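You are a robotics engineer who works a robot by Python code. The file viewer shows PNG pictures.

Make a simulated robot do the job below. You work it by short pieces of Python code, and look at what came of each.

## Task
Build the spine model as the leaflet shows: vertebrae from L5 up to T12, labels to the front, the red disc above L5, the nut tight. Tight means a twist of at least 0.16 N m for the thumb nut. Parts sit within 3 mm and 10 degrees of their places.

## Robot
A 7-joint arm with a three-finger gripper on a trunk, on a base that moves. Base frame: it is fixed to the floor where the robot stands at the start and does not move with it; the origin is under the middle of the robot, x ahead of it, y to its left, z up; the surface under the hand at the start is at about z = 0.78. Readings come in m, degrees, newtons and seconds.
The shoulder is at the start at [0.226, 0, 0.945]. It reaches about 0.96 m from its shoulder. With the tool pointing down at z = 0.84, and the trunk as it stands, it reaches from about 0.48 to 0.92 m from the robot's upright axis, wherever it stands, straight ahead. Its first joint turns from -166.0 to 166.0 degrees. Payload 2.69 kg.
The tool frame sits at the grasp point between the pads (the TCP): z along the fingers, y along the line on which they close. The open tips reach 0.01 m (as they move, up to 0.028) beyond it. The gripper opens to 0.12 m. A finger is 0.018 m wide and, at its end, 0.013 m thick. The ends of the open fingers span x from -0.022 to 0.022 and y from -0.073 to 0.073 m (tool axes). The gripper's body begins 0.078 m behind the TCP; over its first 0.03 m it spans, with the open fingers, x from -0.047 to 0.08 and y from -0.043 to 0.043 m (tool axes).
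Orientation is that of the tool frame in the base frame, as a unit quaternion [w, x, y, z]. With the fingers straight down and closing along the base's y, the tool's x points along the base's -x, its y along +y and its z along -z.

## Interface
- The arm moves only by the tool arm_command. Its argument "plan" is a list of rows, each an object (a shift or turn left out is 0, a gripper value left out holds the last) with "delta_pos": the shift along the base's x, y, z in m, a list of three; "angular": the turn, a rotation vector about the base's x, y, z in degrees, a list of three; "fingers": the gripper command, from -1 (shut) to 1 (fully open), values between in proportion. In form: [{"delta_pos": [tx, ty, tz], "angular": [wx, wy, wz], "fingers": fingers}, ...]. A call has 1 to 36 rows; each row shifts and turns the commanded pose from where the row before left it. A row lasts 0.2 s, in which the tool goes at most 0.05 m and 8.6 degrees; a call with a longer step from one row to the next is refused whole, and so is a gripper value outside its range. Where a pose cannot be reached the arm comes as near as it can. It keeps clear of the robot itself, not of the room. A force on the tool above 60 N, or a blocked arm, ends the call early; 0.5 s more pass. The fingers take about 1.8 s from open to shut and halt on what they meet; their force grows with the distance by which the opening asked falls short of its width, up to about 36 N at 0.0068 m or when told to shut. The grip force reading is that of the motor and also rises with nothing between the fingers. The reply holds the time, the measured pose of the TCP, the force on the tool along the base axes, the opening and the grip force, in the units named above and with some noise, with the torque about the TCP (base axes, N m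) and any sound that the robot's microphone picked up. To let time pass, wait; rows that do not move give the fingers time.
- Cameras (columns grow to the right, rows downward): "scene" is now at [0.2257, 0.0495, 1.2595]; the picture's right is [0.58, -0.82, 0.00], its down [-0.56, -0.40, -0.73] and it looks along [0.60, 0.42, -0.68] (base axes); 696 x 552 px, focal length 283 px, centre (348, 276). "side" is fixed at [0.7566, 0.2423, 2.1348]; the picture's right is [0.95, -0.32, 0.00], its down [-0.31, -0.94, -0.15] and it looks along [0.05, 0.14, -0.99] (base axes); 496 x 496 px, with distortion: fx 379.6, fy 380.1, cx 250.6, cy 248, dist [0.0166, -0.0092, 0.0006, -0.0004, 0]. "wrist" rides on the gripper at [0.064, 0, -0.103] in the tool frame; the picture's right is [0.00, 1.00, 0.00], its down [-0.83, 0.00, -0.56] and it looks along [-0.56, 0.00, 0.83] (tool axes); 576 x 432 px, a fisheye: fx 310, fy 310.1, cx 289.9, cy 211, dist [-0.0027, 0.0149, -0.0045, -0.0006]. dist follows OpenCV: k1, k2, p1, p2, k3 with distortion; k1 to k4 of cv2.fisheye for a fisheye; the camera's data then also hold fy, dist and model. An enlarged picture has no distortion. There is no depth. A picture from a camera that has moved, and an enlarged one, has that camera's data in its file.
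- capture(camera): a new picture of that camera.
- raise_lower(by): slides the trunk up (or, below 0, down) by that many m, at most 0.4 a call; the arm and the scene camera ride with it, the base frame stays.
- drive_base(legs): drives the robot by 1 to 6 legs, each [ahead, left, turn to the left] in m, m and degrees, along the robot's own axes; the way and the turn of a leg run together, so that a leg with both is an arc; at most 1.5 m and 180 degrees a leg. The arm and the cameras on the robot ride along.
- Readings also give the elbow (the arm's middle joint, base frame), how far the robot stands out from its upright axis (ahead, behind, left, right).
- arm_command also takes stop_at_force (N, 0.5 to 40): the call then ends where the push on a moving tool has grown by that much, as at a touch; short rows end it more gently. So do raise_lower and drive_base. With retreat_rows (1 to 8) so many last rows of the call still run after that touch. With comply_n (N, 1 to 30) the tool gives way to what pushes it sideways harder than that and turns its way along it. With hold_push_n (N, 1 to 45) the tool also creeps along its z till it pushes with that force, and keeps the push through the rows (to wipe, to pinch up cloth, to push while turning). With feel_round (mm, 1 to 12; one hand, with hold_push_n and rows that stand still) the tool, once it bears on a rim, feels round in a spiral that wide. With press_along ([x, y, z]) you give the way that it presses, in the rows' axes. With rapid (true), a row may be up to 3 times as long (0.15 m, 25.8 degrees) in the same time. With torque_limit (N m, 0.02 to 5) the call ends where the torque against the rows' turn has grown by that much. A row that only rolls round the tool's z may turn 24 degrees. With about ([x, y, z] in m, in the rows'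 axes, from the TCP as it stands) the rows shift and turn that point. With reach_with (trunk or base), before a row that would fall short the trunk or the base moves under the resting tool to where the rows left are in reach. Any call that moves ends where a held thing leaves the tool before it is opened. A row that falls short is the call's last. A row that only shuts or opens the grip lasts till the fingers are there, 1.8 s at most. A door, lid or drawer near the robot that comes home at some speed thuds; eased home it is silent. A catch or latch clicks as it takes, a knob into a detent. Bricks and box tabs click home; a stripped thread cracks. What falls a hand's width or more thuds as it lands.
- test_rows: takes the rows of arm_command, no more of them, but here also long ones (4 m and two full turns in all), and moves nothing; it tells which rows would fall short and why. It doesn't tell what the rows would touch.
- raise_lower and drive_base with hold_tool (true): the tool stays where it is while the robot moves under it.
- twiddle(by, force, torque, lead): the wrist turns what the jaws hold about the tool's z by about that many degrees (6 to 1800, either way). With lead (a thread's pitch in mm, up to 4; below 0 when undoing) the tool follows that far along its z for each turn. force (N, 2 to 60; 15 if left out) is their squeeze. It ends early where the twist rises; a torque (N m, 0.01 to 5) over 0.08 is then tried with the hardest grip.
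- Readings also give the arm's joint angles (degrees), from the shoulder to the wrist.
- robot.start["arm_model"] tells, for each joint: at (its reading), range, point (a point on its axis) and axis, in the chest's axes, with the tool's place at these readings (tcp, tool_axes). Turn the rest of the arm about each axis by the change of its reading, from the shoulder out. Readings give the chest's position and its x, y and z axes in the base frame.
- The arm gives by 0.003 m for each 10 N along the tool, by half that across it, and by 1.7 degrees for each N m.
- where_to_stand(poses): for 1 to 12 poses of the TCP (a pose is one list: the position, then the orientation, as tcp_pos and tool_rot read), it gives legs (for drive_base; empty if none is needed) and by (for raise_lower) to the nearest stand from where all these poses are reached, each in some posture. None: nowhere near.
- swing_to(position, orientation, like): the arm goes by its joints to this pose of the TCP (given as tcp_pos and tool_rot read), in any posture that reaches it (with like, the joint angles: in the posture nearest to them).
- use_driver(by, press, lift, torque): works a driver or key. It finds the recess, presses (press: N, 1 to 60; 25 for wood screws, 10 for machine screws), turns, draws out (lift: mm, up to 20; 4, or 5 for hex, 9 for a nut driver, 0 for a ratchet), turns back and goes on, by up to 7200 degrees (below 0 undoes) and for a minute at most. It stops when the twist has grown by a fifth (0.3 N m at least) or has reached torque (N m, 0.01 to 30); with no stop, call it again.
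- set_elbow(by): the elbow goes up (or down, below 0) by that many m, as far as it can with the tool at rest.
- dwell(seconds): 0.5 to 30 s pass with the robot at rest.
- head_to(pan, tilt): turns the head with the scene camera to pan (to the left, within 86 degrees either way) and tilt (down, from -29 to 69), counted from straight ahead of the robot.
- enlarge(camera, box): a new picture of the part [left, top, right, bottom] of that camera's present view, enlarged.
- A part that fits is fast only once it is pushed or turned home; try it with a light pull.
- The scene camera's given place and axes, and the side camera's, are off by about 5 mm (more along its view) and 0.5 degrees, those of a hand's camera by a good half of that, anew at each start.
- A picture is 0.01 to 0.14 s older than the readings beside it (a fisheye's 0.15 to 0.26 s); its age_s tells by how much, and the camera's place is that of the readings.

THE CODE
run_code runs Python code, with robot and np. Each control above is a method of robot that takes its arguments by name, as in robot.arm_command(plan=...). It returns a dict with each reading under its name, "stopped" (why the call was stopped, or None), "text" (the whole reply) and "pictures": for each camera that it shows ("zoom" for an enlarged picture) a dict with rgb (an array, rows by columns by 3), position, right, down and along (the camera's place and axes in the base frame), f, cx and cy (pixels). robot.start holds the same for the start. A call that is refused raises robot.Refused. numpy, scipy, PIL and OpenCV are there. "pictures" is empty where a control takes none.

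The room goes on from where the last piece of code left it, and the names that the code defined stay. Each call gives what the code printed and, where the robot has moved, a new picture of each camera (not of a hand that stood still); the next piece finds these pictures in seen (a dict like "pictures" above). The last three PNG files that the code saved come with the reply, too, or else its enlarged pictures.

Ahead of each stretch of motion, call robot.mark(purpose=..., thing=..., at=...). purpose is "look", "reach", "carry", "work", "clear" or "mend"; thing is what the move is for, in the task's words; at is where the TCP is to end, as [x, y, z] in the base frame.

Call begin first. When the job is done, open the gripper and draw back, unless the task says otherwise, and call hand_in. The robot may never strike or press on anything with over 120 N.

Request:
begin()

```text
The code runs in /workdir/runs/start0.
time: 0.0
tcp_pos: [0.4959, 0.0377, 1.1052]
tool_rot: [0.0, 0.0, 1.0, 0.0]
wrist_force: [0.2, 0.7, -0.1]
moment: [0.0, 0.03, 0.01]
width: 0.1202
gripper_force: 0.1
joint angles: [64.8, 122.8, -42.1, 108.0, -38.5, 115.2, -109.6]
elbow: [0.3697, -0.2521, 1.1606]
trunk travel left (down, up): [-0.522, 0.091]
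robot x, y, heading: [-0.0025, -0.0002, -0.1]
stands out: [0.543, 0.306, 0.306, 0.316]
chest position: [0.1263, -0.0008, 0.9442]
chest axes: [[1.0, 0.0, 0.0], [0.0, 1.0, 0.0], [0.0, 0.0, 1.0]]
head pan, tilt: [35.4, 43.0]
at 0 s; pictures: scene, wrist, side
```

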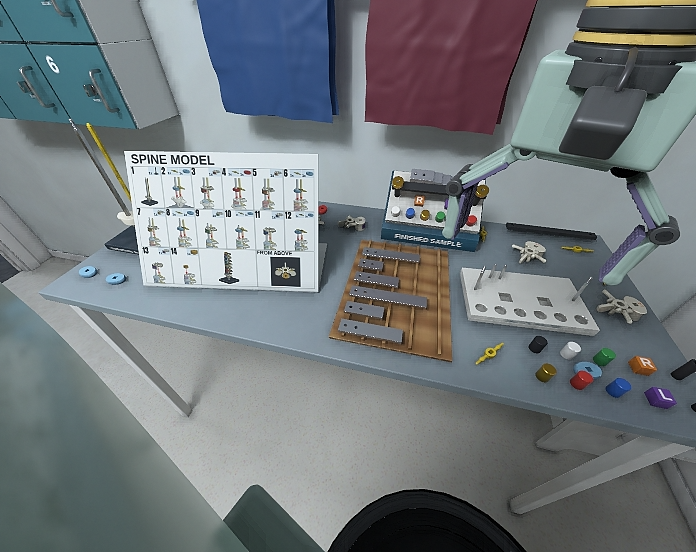

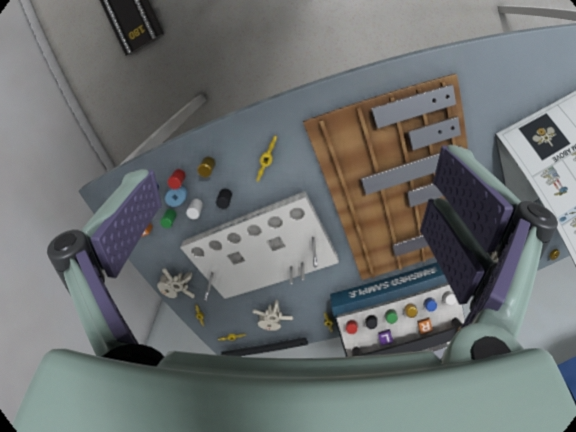

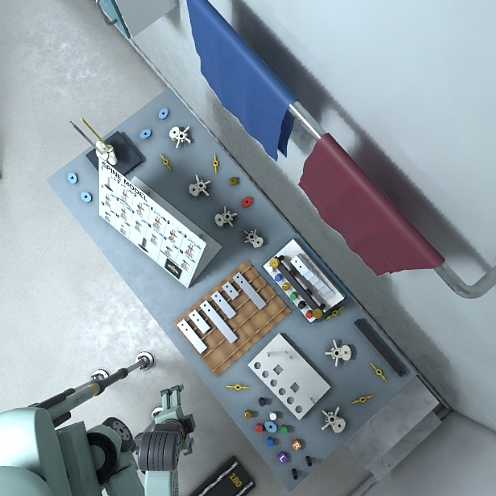

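```python
import numpy as np, json
from PIL import Image
print(robot.start.keys())
for k,v in robot.start.items():
    if k not in('pictures','text'): print(k,v)
for k,p in robot.start['pictures'].items():
    print(k,{a:b for a,b in p.items() if a!='rgb'})
r=robot.enlarge(camera='scene',box=[120,145,225,225]); Image.fromarray(r['pictures']['zoom']['rgb']).save('a.png')
r=robot.enlarge(camera='scene',box=[220,145,325,225]); Image.fromarray(r['pictures']['zoom']['rgb']).save('b.png')
r=robot.enlarge(camera='scene',box=[120,145,330,300]); Image.fromarray(r['pictures']['zoom']['rgb']).save('c.png')
print({a:b for a,b in r['pictures']['zoom'].items() if a!='rgb'}, r['pictures']['zoom']['rgb'].shape)
```

```text
dict_keys(['stopped', 'text', 'time', 'tcp_pos', 'tool_rot', 'wrist_force', 'moment', 'width', 'gripper_force', 'joint angles', 'elbow', 'trunk travel left (down, up)', 'robot x, y, heading', 'stands out', 'chest position', 'chest axes', 'head pan, tilt', 'pictures', 'arm_model'])
stopped None
time 0.0
tcp_pos [0.4959, 0.0377, 1.1052]
tool_rot [0.0, 0.0, 1.0, 0.0]
wrist_force [0.2, 0.7, -0.1]
moment [0.0, 0.03, 0.01]
width 0.1202
gripper_force 0.1
joint angles [64.8, 122.8, -42.1, 108.0, -38.5, 115.2, -109.6]
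elbow [0.3697, -0.2521, 1.1606]
trunk travel left (down, up) [-0.522, 0.091]
robot x, y, heading [-0.0025, -0.0002, -0.1]
stands out [0.543, 0.306, 0.306, 0.316]
chest position [0.1263, -0.0008, 0.9442]
chest axes [[1.0, 0.0, 0.0], [0.0, 1.0, 0.0], [0.0, 0.0, 1.0]]
head pan, tilt [35.4, 43.0]
arm_model {'at': [64.76, 122.83, -42.09, 108.02, -38.49, 115.16, -109.55], 'range': [[-164.0, 164.0], [-66.0, 124.0], [-147.0, 147.0], [2.0, 147.0], [-164.0, 164.0], [-115.0, 115.0], [-172.0, 172.0]], 'point': [[0.1, 0.0, 0.1], [0.1, 0.0, 0.0], [0.1387, -0.0821, 0.0586], [0.2443, -0.2507, 0.2172], [0.2959, -0.1709, 0.2912], [0.37, 0.0379, 0.3953], [0.37, 0.038, 0.3253]], 'axis': [[0.0, 0.0, -1.0], [-0.9045, -0.4264, 0.0], [0.3583, -0.7601, 0.5422], [-0.8262, 0.0123, 0.5632], [0.3026, 0.8529, 0.4254], [-0.9424, 0.3344, 0.0], [0.0001, 0.0001, -1.0]], 'slides': [False, False, False, False, False, False, False], 'tcp': [0.37, 0.038, 0.1599], 'tool_axes': [[-1.0, -0.0003, -0.0001], [-0.0003, 1.0, 0.0001], [0.0001, 0.0001, -1.0]]}
scene {'position': array([0.2257, 0.0495, 1.2595]), 'right': array([ 0.5793, -0.8151,  0.    ]), 'down': array([-0.5559, -0.3951, -0.7313]), 'along': array([ 0.5961,  0.4237, -0.682 ]), 'f': 282.8, 'cx': 348.0, 'cy': 276.0, 'age_s': 0.038}
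wrist {'position': array([0.4301, 0.0374, 1.208 ]), 'right': array([-5.9e-03,  1.0e+00,  2.0e-04]), 'down': array([0.832 , 0.0048, 0.5548]), 'along': array([ 0.5548,  0.0035, -0.832 ]), 'f': 310.0, 'cx': 289.9, 'cy': 211.0, 'fy': 310.1, 'dist': array([-0.0027,  0.0149, -0.0045, -0.0006]), 'model': 'fisheye', 'age_s': 0.234}
side {'position': array([0.7566, 0.2423, 2.1348]), 'right': array([ 0.9486, -0.3166,  0.    ]), 'down': array([-0.3131, -0.938 , -0.1486]), 'along': array([ 0.0471,  0.141 , -0.9889]), 'f': 379.6, 'cx': 250.6, 'cy': 248.0, 'fy': 380.1, 'dist': array([ 0.0166, -0.0092,  0.0006, -0.0004,  0.    ]), 'model': 'radial', 'age_s': 0.029}
{'position': array([0.2257, 0.0495, 1.2595]), 'right': array([ 0.5793, -0.8151,  0.    ]), 'down': array([-0.5559, -0.3951, -0.7313]), 'along': array([ 0.5961,  0.4237, -0.682 ]), 'f': 937.4, 'cx': 755.7, 'cy': 453.3, 'age_s': 0.038} (552, 696, 3)
at 0 s; pictures: a.png, b.png, c.png
```

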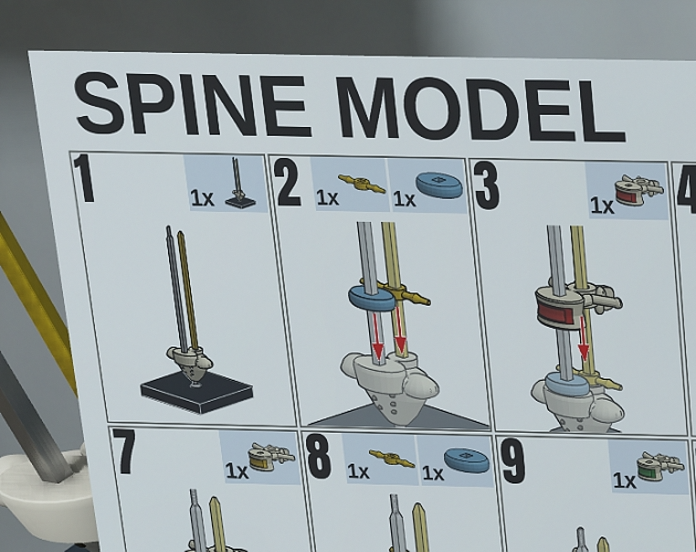

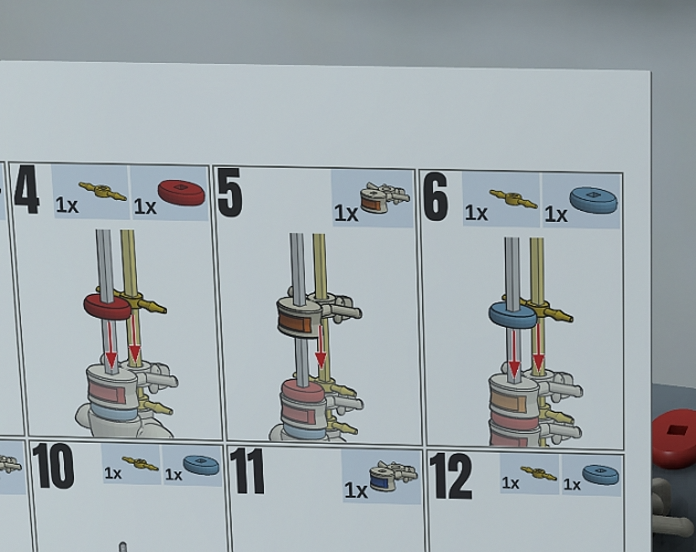

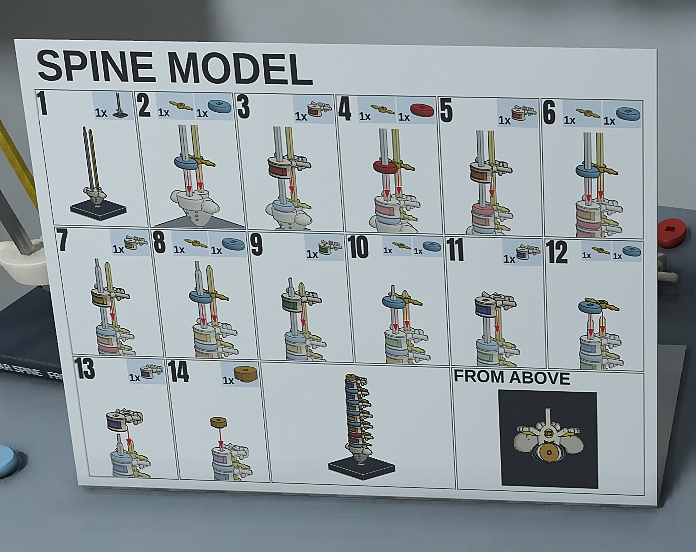

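```python
def Z(cam,box,name,scale=1):
    r=robot.enlarge(camera=cam,box=list(box)); p=r['pictures']['zoom']
    im=Image.fromarray(p['rgb'])
    if scale!=1: im=im.resize((int(im.width*scale),int(im.height*scale)),Image.LANCZOS)
    im.save(name); return p
Z('scene',[130,205,230,290],'a.png',1.5)
Z('scene',[220,205,325,290],'b.png',1.5)
Z('scene',[215,245,315,295],'c.png',1.5)
```

```text
at 0 s; pictures: a.png, b.png, c.png
```

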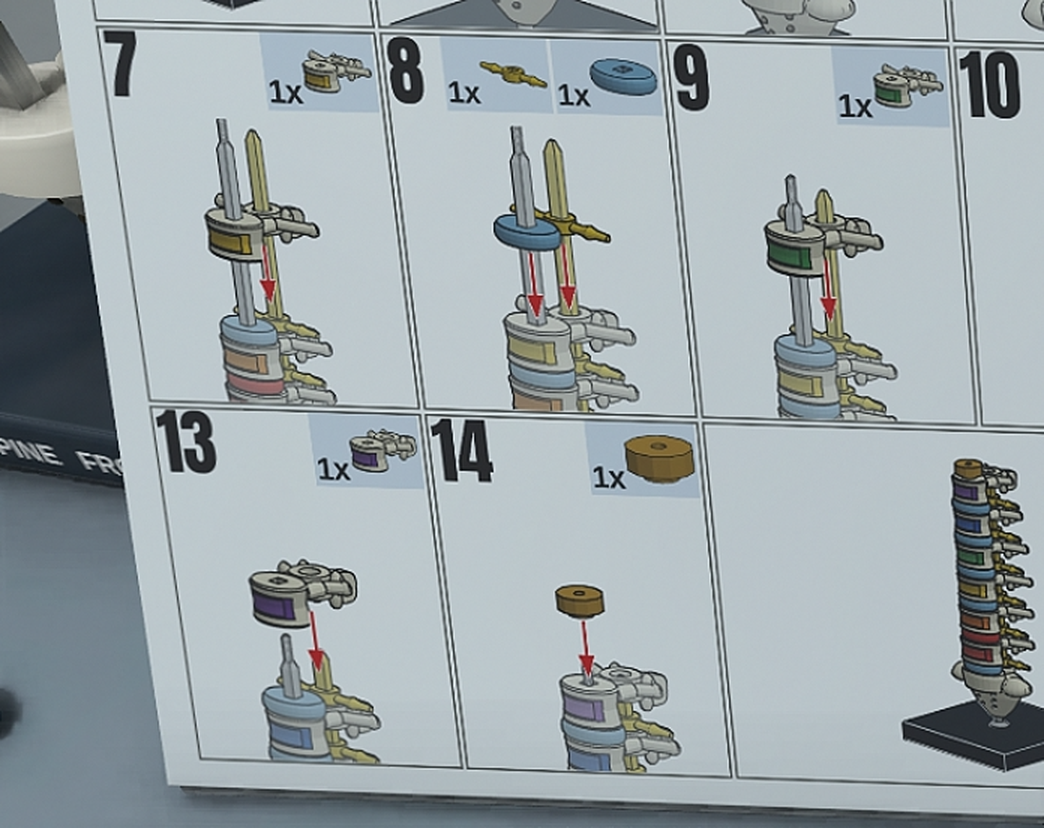

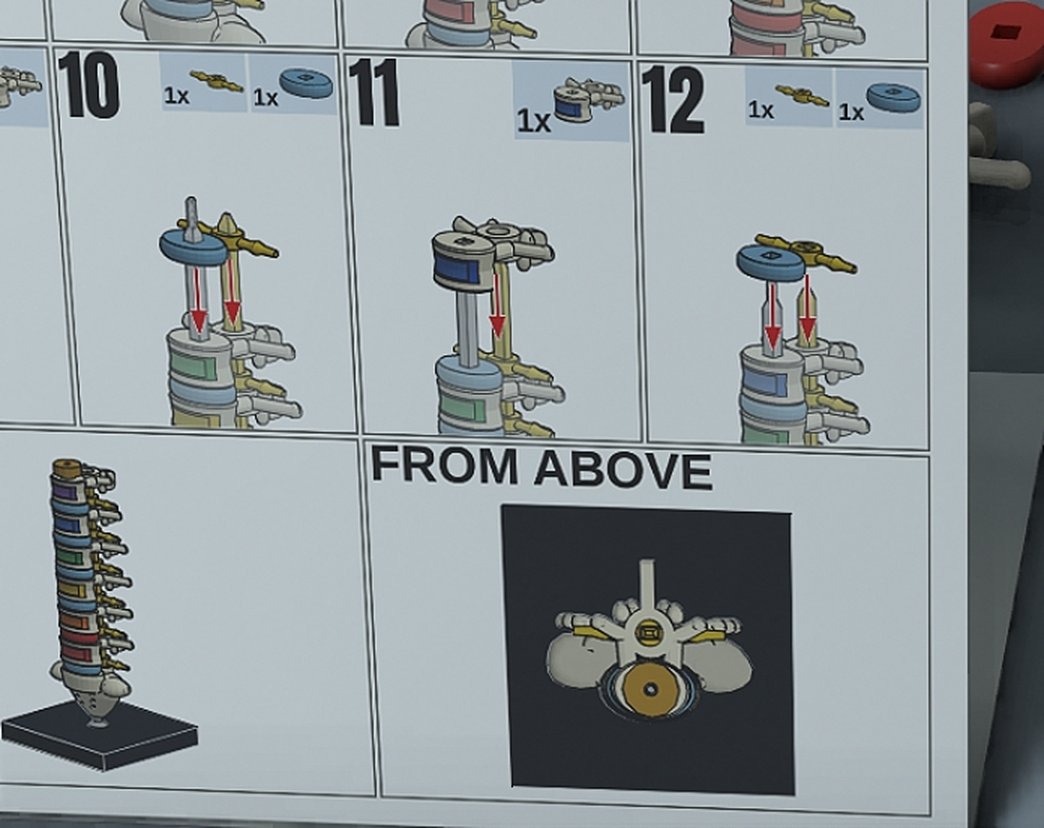

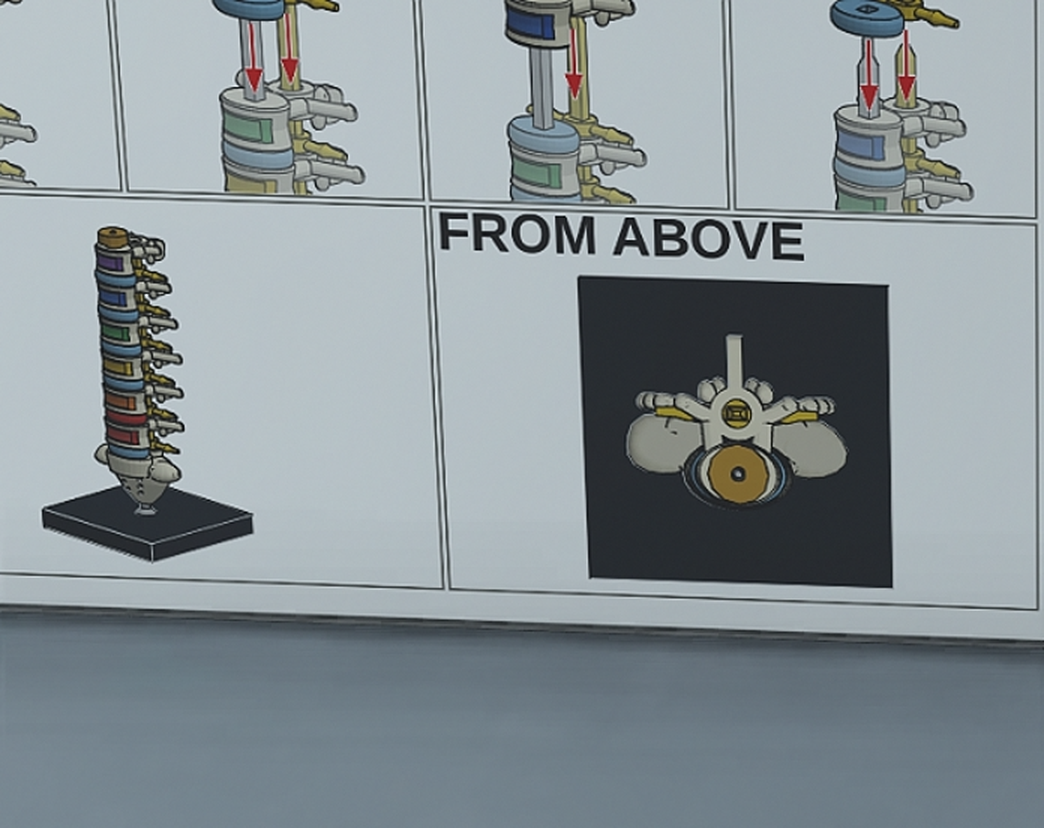

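```python
Z('side',[50,90,190,230],'a.png',2)
Z('side',[145,125,285,265],'b.png',2)
Z('side',[215,290,425,500],'c.png',2)
```

```text
Traceback (most recent call last):
  File "code3", line 4, in <module>
    Z('side',[215,290,425,500],'c.png',2)
    ~^^^^^^^^^^^^^^^^^^^^^^^^^^^^^^^^^^^^
  File "code2", line 3, in Z
    r=robot.enlarge(camera=cam,box=list(box)); p=r['pictures']['zoom']
Refused: 500 is not a number from 0 to 496
at 0 s; pictures: a.png, b.png
```

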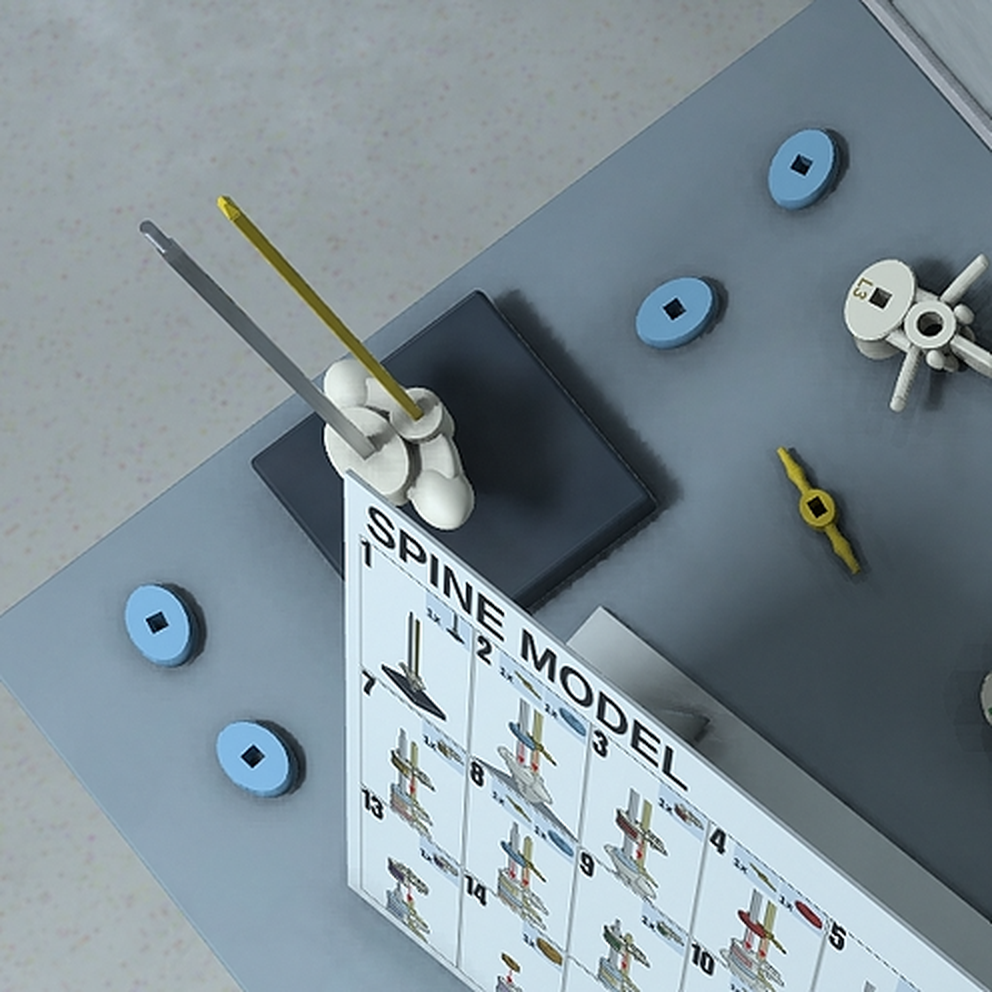

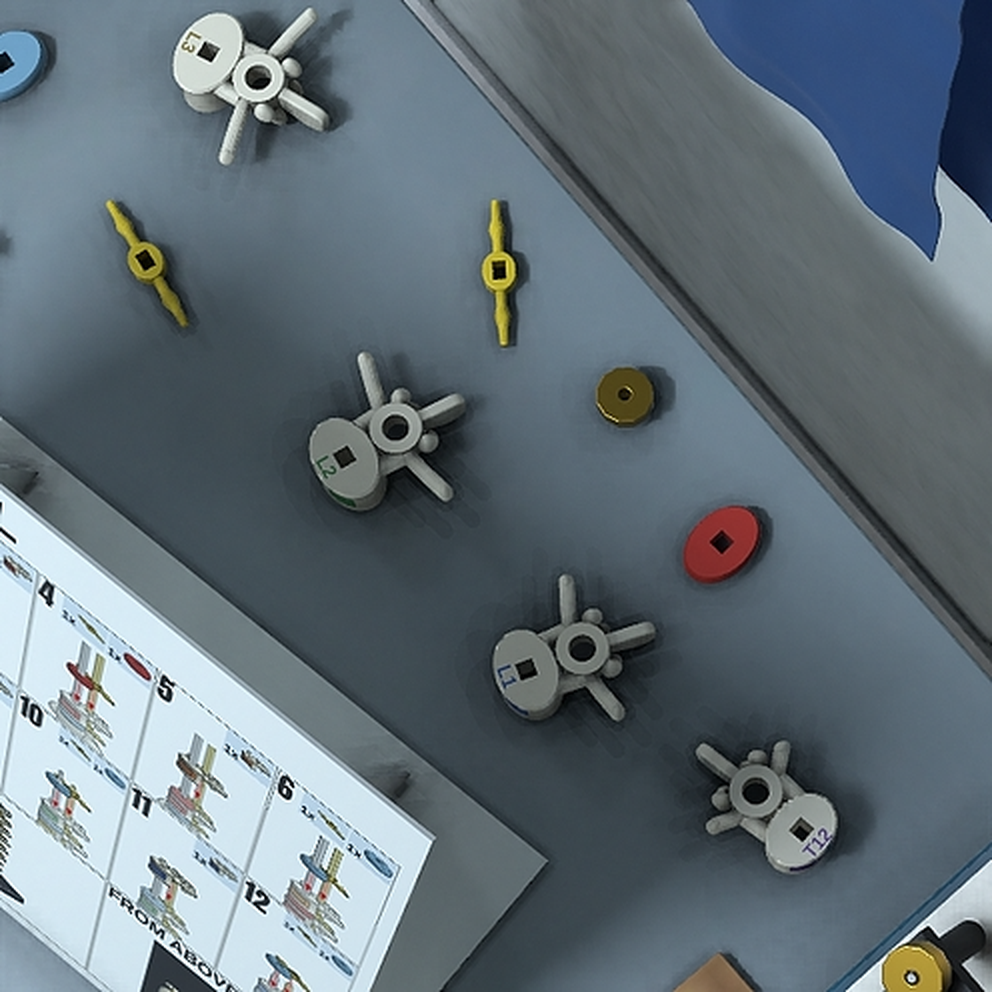

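```python
Z('side',[290,290,420,420],'a.png',2)
Z('side',[215,355,355,495],'b.png',2)
Z('side',[0,0,496,496],'c.png',2)
```

```text
at 0 s; pictures: a.png, b.png, c.png
```

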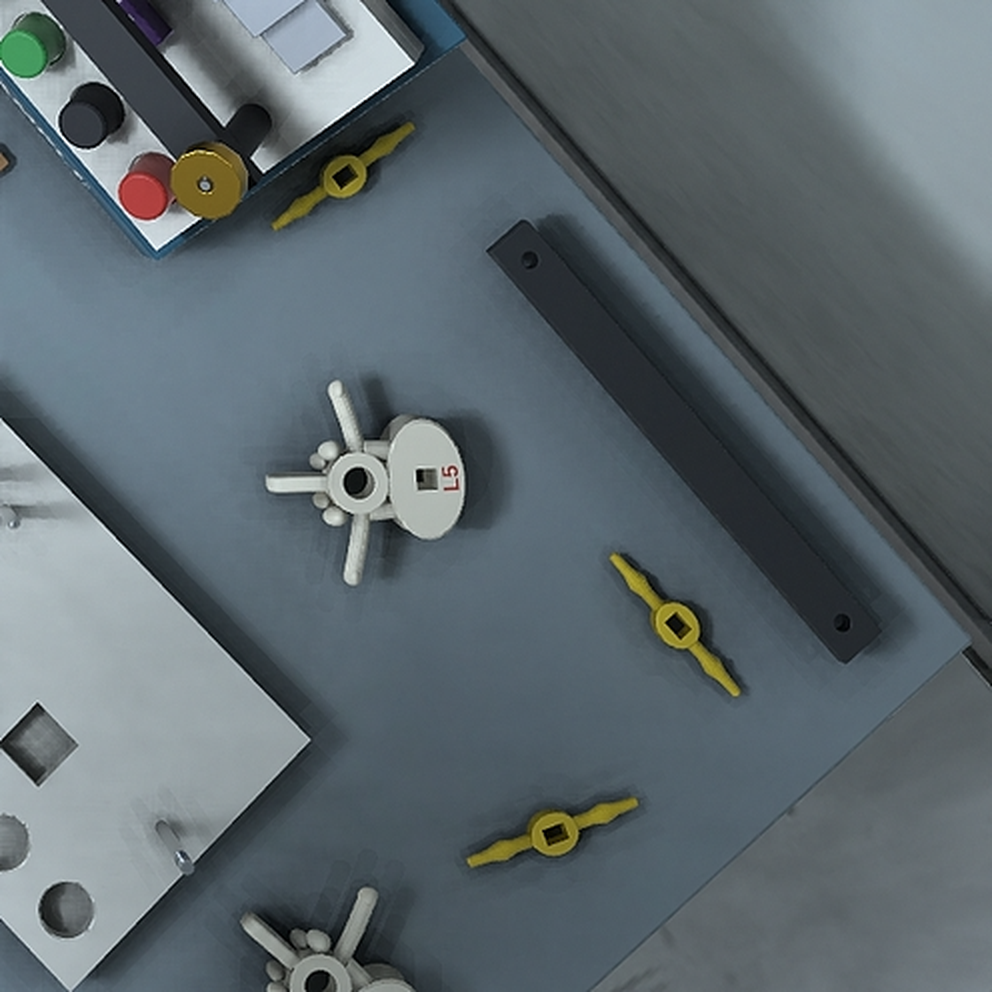

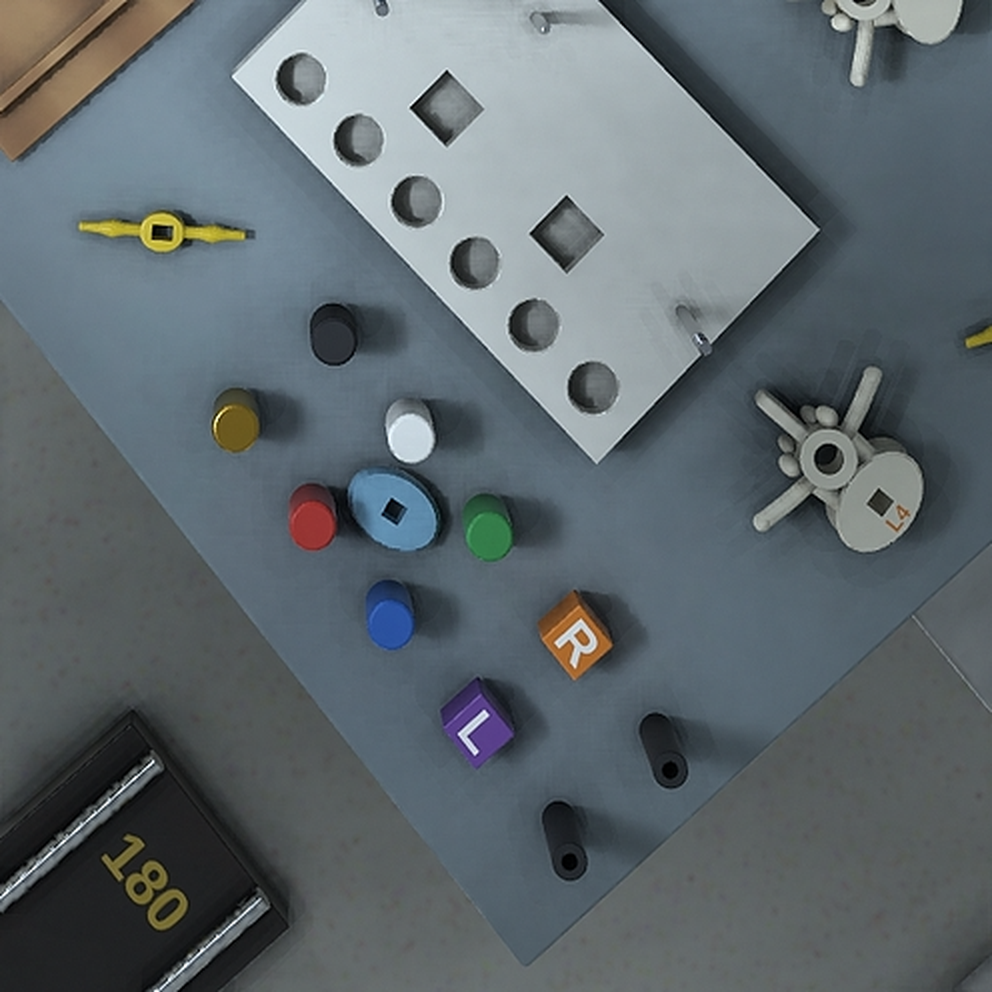

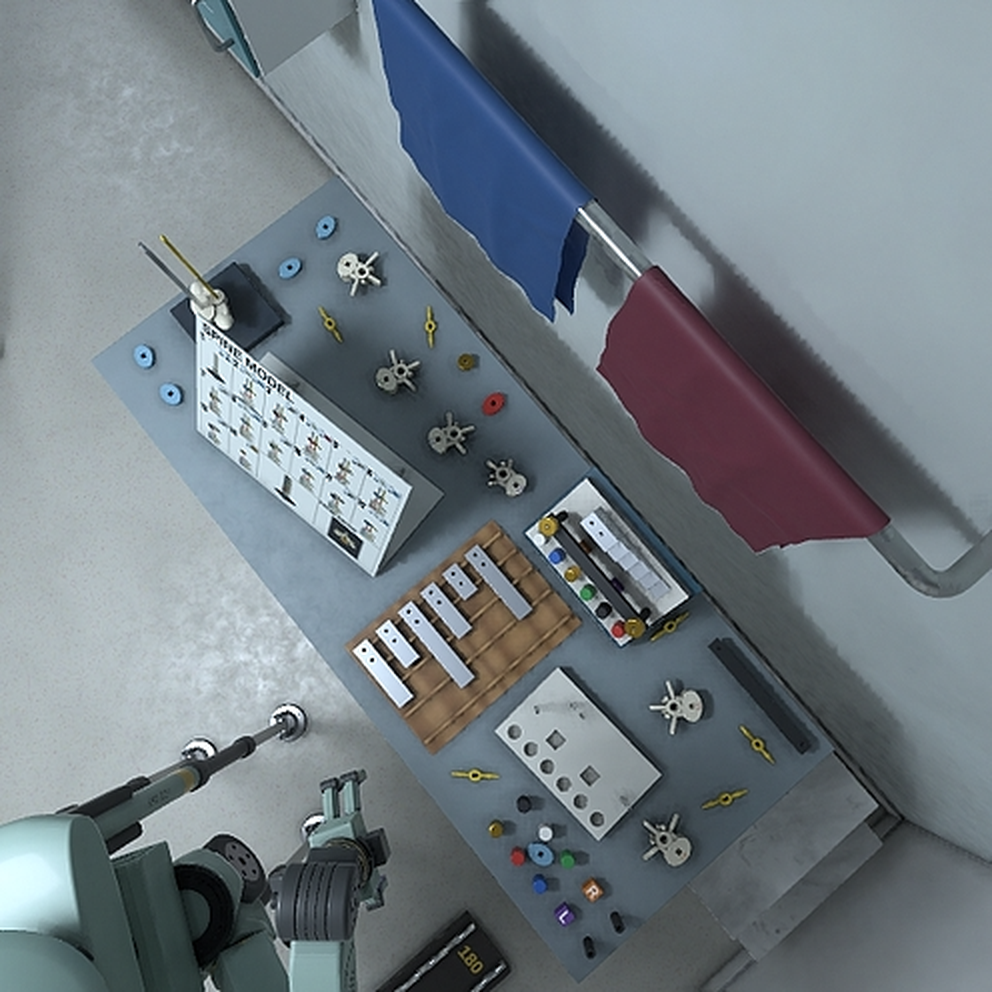

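```python
import cv2
from scipy.spatial.transform import Rotation as Rot
from scipy.optimize import least_squares
np.set_printoptions(precision=4,suppress=True,linewidth=150)
def ray(p,u,v):
    f=p['f']; fy=p.get('fy',f) or f
    x=(u-p['cx'])/f; y=(v-p['cy'])/fy
    m=p.get('model')
    if m=='fisheye':
        K=np.array([[f,0,p['cx']],[0,fy,p['cy']],[0,0,1.]])
        x,y=cv2.fisheye.undistortPoints(np.array([[[u,v]]],float),K,np.array(p['dist'],float))[0,0]
    elif m=='radial':
        K=np.array([[f,0,p['cx']],[0,fy,p['cy']],[0,0,1.]])
        x,y=cv2.undistortPoints(np.array([[[u,v]]],float),K,np.array(p['dist'],float))[0,0]
    d=np.array(p['right'])*x+np.array(p['down'])*y+np.array(p['along'])
    return np.array(p['position'],float),d/np.linalg.norm(d)
def onz(p,u,v,z):
    o,d=ray(p,u,v); return o+d*(z-o[2])/d[2]
def proj(p,P):
    P=np.atleast_2d(np.array(P,float))-p['position']
    c=np.stack([P@p['right'],P@p['down'],P@p['along']],1)
    f=p['f']; fy=p.get('fy',f) or f
    K=np.array([[f,0,p['cx']],[0,fy,p['cy']],[0,0,1.]])
    m=p.get('model')
    if m=='fisheye':
        r=np.hypot(c[:,0],c[:,1]); th=np.arctan2(r,c[:,2]); k=p['dist']
        td=th*(1+k[0]*th**2+k[1]*th**4+k[2]*th**6+k[3]*th**8)
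        uv=np.stack([f*td*c[:,0]/r+p['cx'],fy*td*c[:,1]/r+p['cy']],1)
    elif m=='radial':
        uv=cv2.projectPoints(c,np.zeros(3),np.zeros(3),K,np.array(p['dist'],float))[0][:,0]
    else:
        uv=np.stack([f*c[:,0]/c[:,2]+p['cx'],fy*c[:,1]/c[:,2]+p['cy']],1)
    return uv.squeeze()
def tri(rays):
    A=np.zeros((3,3));b=np.zeros(3)
    for o,d in rays:
        M=np.eye(3)-np.outer(d,d);A+=M;b+=M@o
    P=np.linalg.solve(A,b)
    return P,[np.linalg.norm(np.cross(P-o,d)) for o,d in rays]
S0=robot.start['pictures']['side']; C0=robot.start['pictures']['scene']; W0=robot.start['pictures']['wrist']
F=robot.enlarge(camera='side',box=[0,0,496,496])['pictures']['zoom']
print({a:b for a,b in F.items() if a!='rgb'})
pts={'tableFL':(92,358),'tableBL':(335,180),'tableFR':(582,983),'tableBR':(835,755),'blueA':(144,356),'blueB':(170,394),'blueC':(290,267),'blueD':(326,226),'blueE':(540,853),'red':(494,403),'nut':(466,361),
'L3':(350,267),'L2':(387,379),'L1':(438,440),'T12':(515,485),'L5':(692,705),'L4':(678,851),'n1':(330,323),'n2':(430,326),'n3':(670,626),'n4':(757,744),'n5':(725,798),'n6':(475,775)}
for k,(u,v) in pts.items(): print(k,onz(F,u/2,v/2,0.785))
print('rod tip',tri([ray(F,141/2,243/2),ray(C0,70,121)]))
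print('cord tip',tri([ray(F,162/2,237/2),ray(C0,88,124)]))
print('leaf TL',tri([ray(F,197/2,316/2),ray(C0,124.5,152)]))
print('leaf TR',tri([ray(F,412/2,485/2),ray(C0,318,154)]))
print('leaf BL',tri([ray(F,198/2,432/2),ray(C0,143,286)]))
print('leaf BR',tri([ray(F,374/2,574/2),ray(C0,318,292)]))
print('blueA',tri([ray(F,144/2,356/2),ray(C0,87,270)]))
print('n6',tri([ray(F,475/2,775/2),ray(C0,490,353)]))
print('tableFL',tri([ray(F,92/2,358/2),ray(C0,40,295)]))
Z('side',[0,330,200,496],'a.png',2)
Z('scene',[30,100,190,310],'b.png',1.5)
```

```text
{'position': array([0.7566, 0.2423, 2.1348]), 'right': array([ 0.9486, -0.3166,  0.    ]), 'down': array([-0.3131, -0.938 , -0.1486]), 'along': array([ 0.0471,  0.141 , -0.9889]), 'f': 381.7, 'cx': 250.3, 'cy': 248.2, 'age_s': 0.029}
tableFL [0.1899 0.9165 0.785 ]
tableBL [0.7145 1.1134 0.785 ]
tableFR [ 0.6927 -0.3689  0.785 ]
tableBR [ 1.2197 -0.1674  0.785 ]
blueA [0.2815 0.89   0.785 ]
blueB [0.3085 0.805  0.785 ]
blueC [0.5843 0.9716 0.785 ]
blueD [0.6716 1.029  0.785 ]
blueE [ 0.6926 -0.1575  0.785 ]
red [0.864  0.6017 0.785 ]
nut [0.8402 0.6935 0.785 ]
L3 [0.6909 0.9361 0.785 ]
L2 [0.6925 0.7067 0.785 ]
L1 [0.7462 0.5684 0.785 ]
T12 [0.8519 0.4462 0.785 ]
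L5 [ 1.018 -0.013  0.785]
L4 [ 0.9124 -0.2276  0.785 ]
n1 [0.6241 0.8426 0.785 ]
n2 [0.7979 0.7785 0.785 ]
n3 [1.0287 0.1245 0.785 ]
n4 [ 1.1004 -0.1085  0.785 ]
n5 [ 1.0172 -0.1734  0.785 ]
n6 [ 0.6285 -0.0045  0.785 ]
rod tip (array([0.4258, 0.9121, 1.0902]), [np.float64(0.0019825088758001533), np.float64(0.0019825088758002925)])
cord tip (array([0.4543, 0.9192, 1.0775]), [np.float64(0.001241268037077141), np.float64(0.0012412680370772193)])
leaf TL (array([0.4602, 0.8051, 1.0384]), [np.float64(0.002049930004661757), np.float64(0.002049930004661757)])
leaf TR (array([0.6909, 0.4564, 1.0395]), [np.float64(0.0015074291085967922), np.float64(0.0015074291085966098)])
leaf BL (array([0.334 , 0.7235, 0.7805]), [np.float64(0.0032148092074611337), np.float64(0.0032148092074610673)])
leaf BR (array([0.5636, 0.376 , 0.7742]), [np.float64(0.0008200861591096687), np.float64(0.0008200861591097298)])
blueA (array([0.2795, 0.8912, 0.7847]), [np.float64(0.0019630870276864665), np.float64(0.0019630870276864678)])
n6 (array([ 0.6278, -0.0035,  0.7785]), [np.float64(0.002137568467593345), np.float64(0.0021375684675933133)])
tableFL (array([0.1771, 0.9309, 0.7573]), [np.float64(0.0011048711808001508), np.float64(0.0011048711807999853)])
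at 0 s; pictures: a.png, b.png
```

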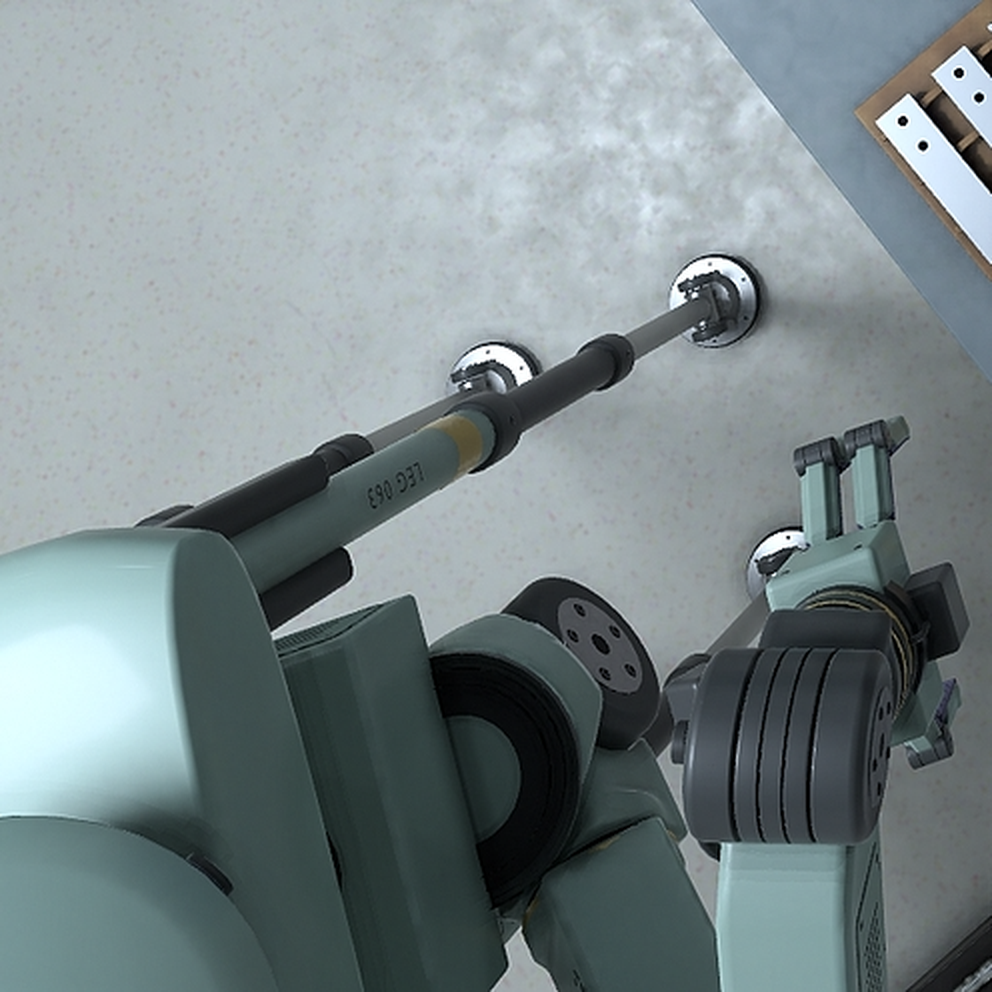

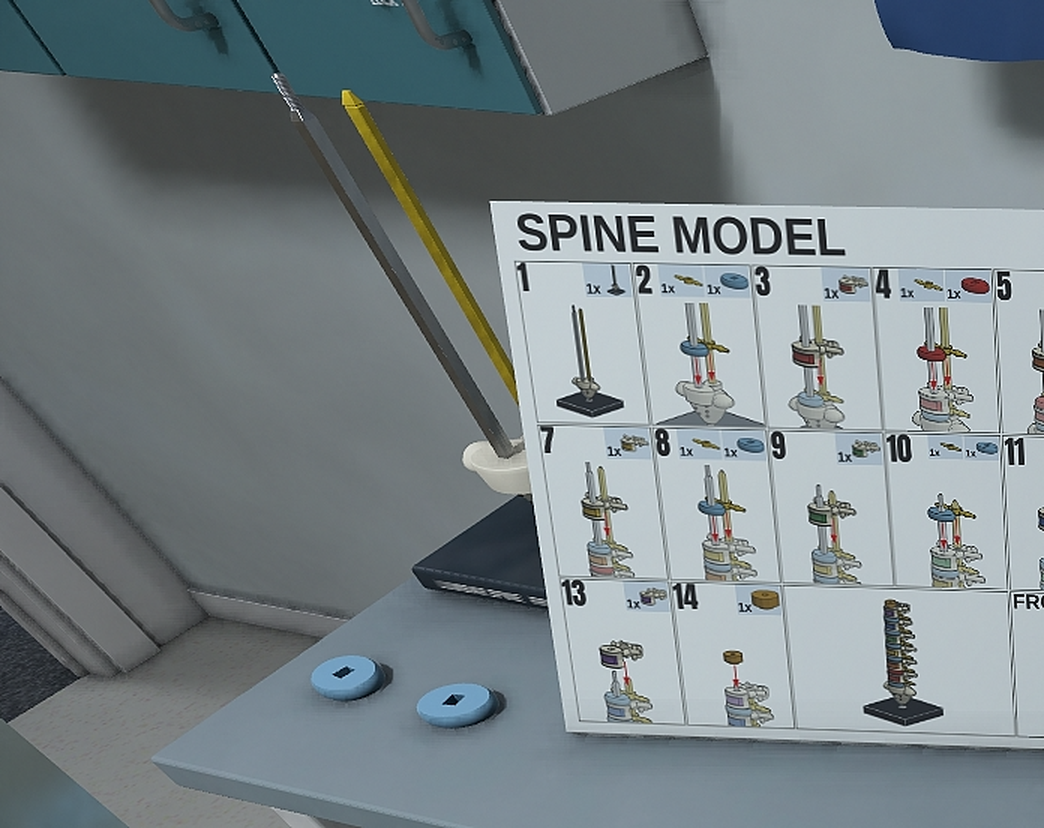

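```python
from PIL import ImageDraw
SZ={'side':(496,496),'scene':(696,552),'wrist':(576,432)}
def zoomat(cam,P,k=6,ref=None):
    p=ref if ref is not None else robot.capture(camera=cam)['pictures'][cam]
    u,v=proj(p,P); W,H=SZ[cam]; w,h=W/k,H/k
    l=min(max(u-w/2,0),W-w); t=min(max(v-h/2,0),H-h)
    return robot.enlarge(camera=cam,box=[float(l),float(t),float(l+w),float(t+h)])['pictures']['zoom']
def ortho(p,c,z,half=0.05,n=800,ang=0,grid=0.01):
    # image up = direction ang (deg), right = ang-90
    a=np.radians(ang); up=np.array([np.cos(a),np.sin(a),0]); rt=np.array([np.sin(a),-np.cos(a),0])
    s=(np.arange(n)+0.5-n/2)*2*half/n
    P=np.array([c[0],c[1],z])+s[None,:,None]*rt-s[:,None,None]*up
    uv=proj(p,P.reshape(-1,3)).reshape(n,n,2).astype(np.float32)
    im=cv2.remap(p['rgb'],uv[...,0],uv[...,1],cv2.INTER_CUBIC)
    im=Image.fromarray(im); d=ImageDraw.Draw(im)
    if grid:
        m=int(half/grid+1e-6)
        for i in range(-m,m+1):
            for j in range(-m,m+1):
                x=n/2+i*grid*n/2/half-0.5;y=n/2+j*grid*n/2/half-0.5
                L=6 if i==0 and j==0 else 2
                d.line([x-L,y,x+L,y],fill=(255,0,255));d.line([x,y-L,x,y+L],fill=(255,0,255))
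    return im
def tile(ims,name,cols=2):
    w=max(i.width for i in ims);h=max(i.height for i in ims);rows=(len(ims)+cols-1)//cols
    T=Image.new('RGB',(w*cols,h*rows))
    for k,i in enumerate(ims):T.paste(i,((k%cols)*w,(k//cols)*h))
    T.save(name)
pos={k:onz(F,u/2,v/2,0.785) for k,(u,v) in pts.items()}
zE=zoomat('side',pos['blueE'],ref=S0); zEc=zoomat('scene',pos['blueE'],ref=C0)
tile([ortho(zE,pos['blueE'],0.785,0.08,700,21.4),Image.fromarray(zEc['rgb'])],'a.png')
z3=zoomat('side',pos['n3'],ref=S0); z3c=zoomat('scene',pos['n3'],ref=C0)
tile([ortho(z3,pos['n3'],0.785,0.08,700,21.4),Image.fromarray(z3c['rgb'])],'b.png')
zs=zoomat('side',[0.44,0.915,0.95],ref=S0); zsc=zoomat('scene',[0.44,0.915,1.07],ref=C0)
tile([Image.fromarray(zs['rgb']).resize((800,800),Image.LANCZOS),Image.fromarray(zsc['rgb'])],'c.png')
print(robot.test_rows(plan=[{'delta_pos':[0.1,0,0]}]))
```

```text
{'stopped': None, 'text': 'would fall short: row 1 (row 1: joint 2, 6 at its end (1 is at the shoulder); short by 0.013 m and 0.0 degrees; the last pose is in reach with the trunk moved by 0.05 m; with reach_with the robot looks for a place from which the rows are in reach)', 'would fall short': 'row 1 (row 1: joint 2, 6 at its end (1 is at the shoulder); short by 0.013 m and 0.0 degrees; the last pose is in reach with the trunk moved by 0.05 m; with reach_with the robot looks for a place from which the rows are in reach)', 'pictures': {}}
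at 0 s; pictures: scene, wrist, side, a.png, b.png, c.png
```

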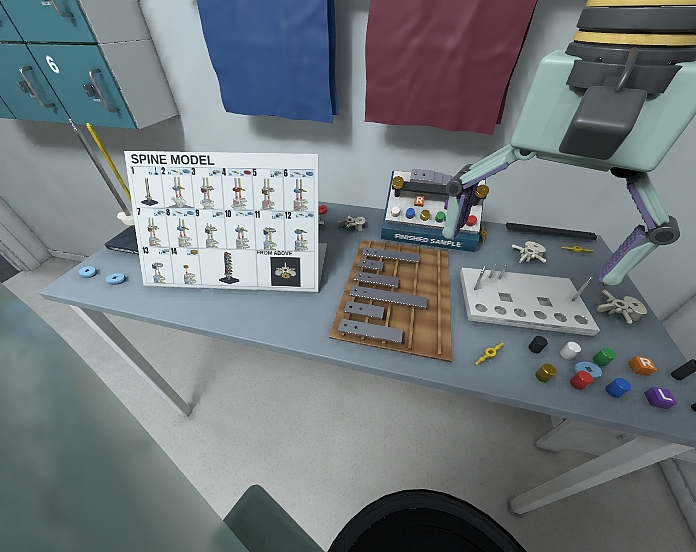

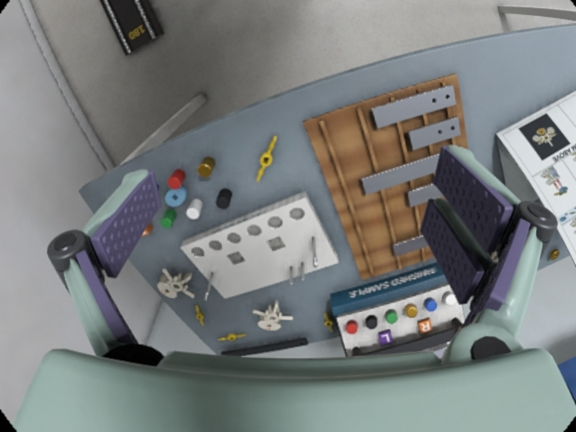

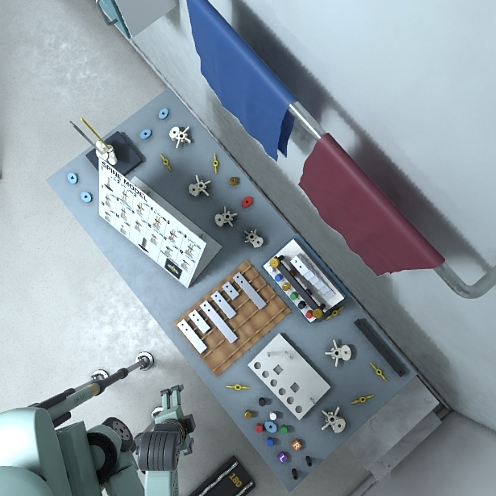

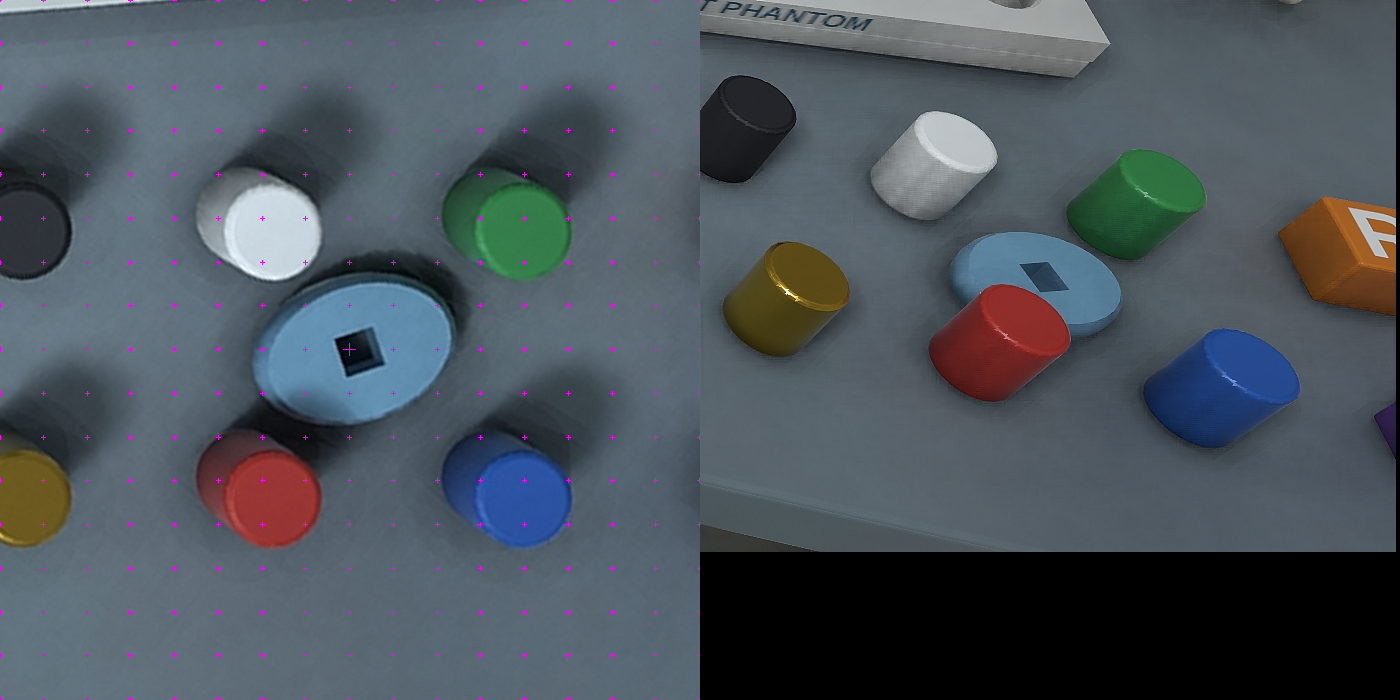

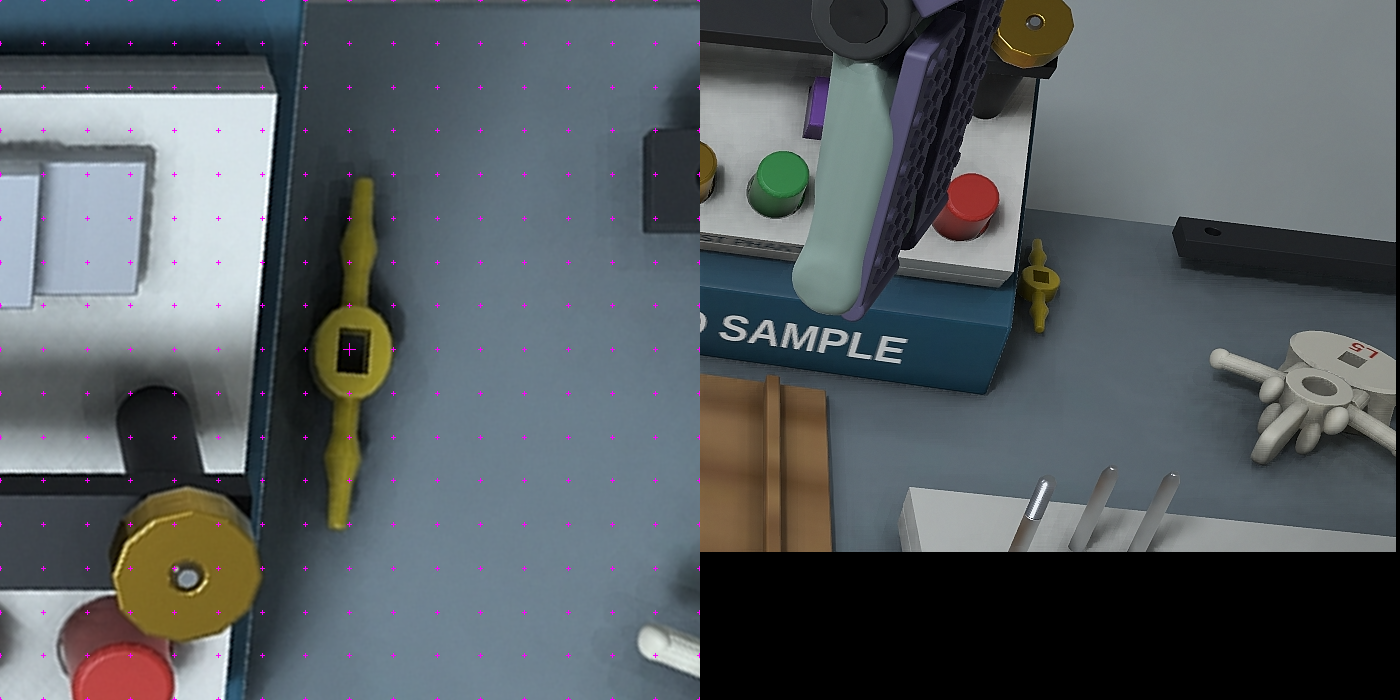

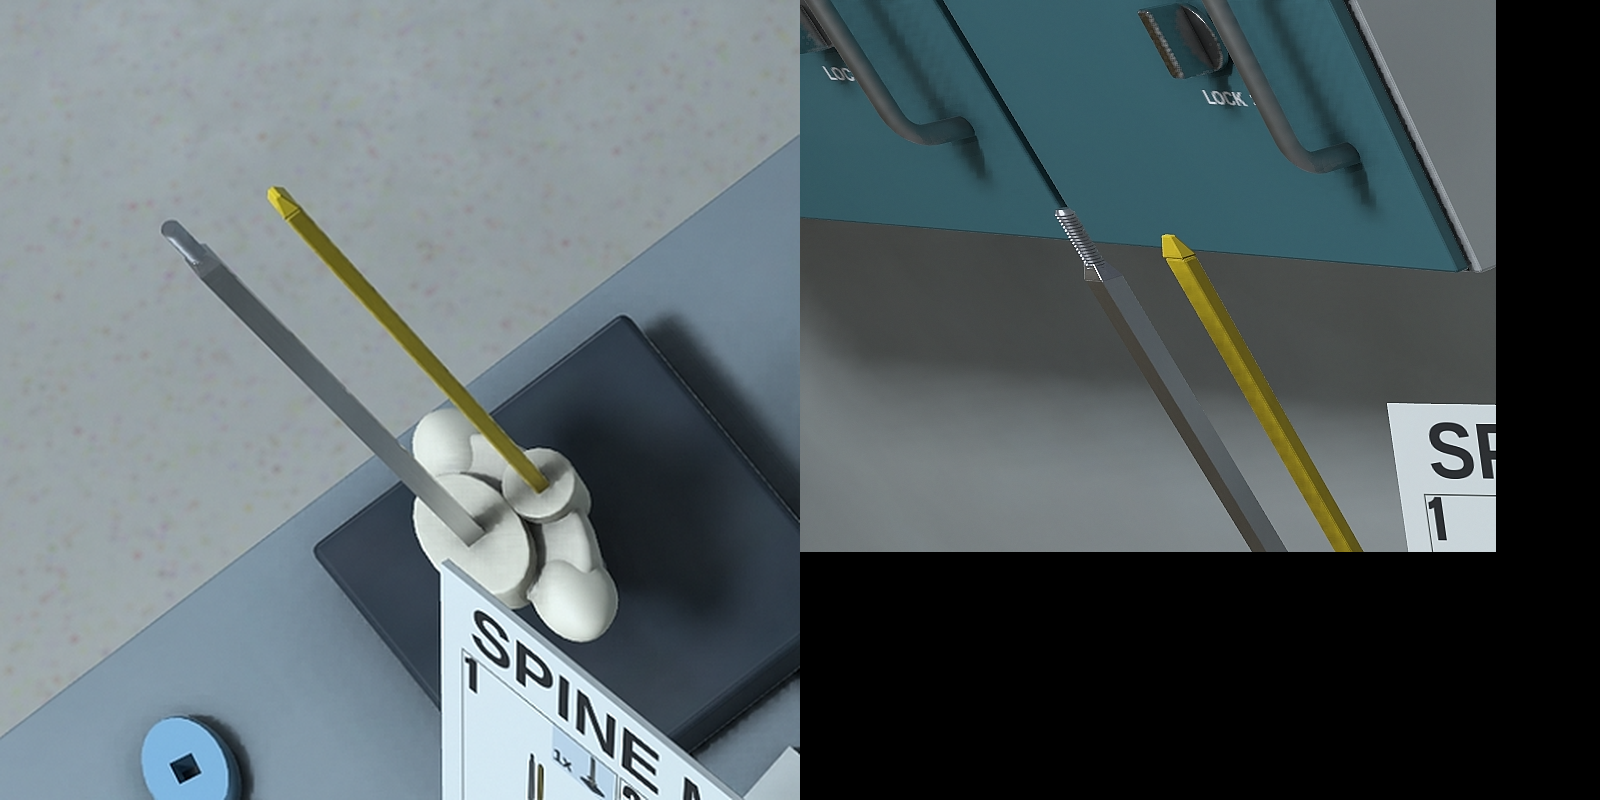

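```python
p1=Z('side',[170,0,470,300],'a.png',2)
p2=Z('scene',[180,0,560,300],'b.png',1.5)
p3=Z('scene',[370,160,500,260],'c.png',1.5)
```

```text
at 0 s; pictures: a.png, b.png, c.png
```

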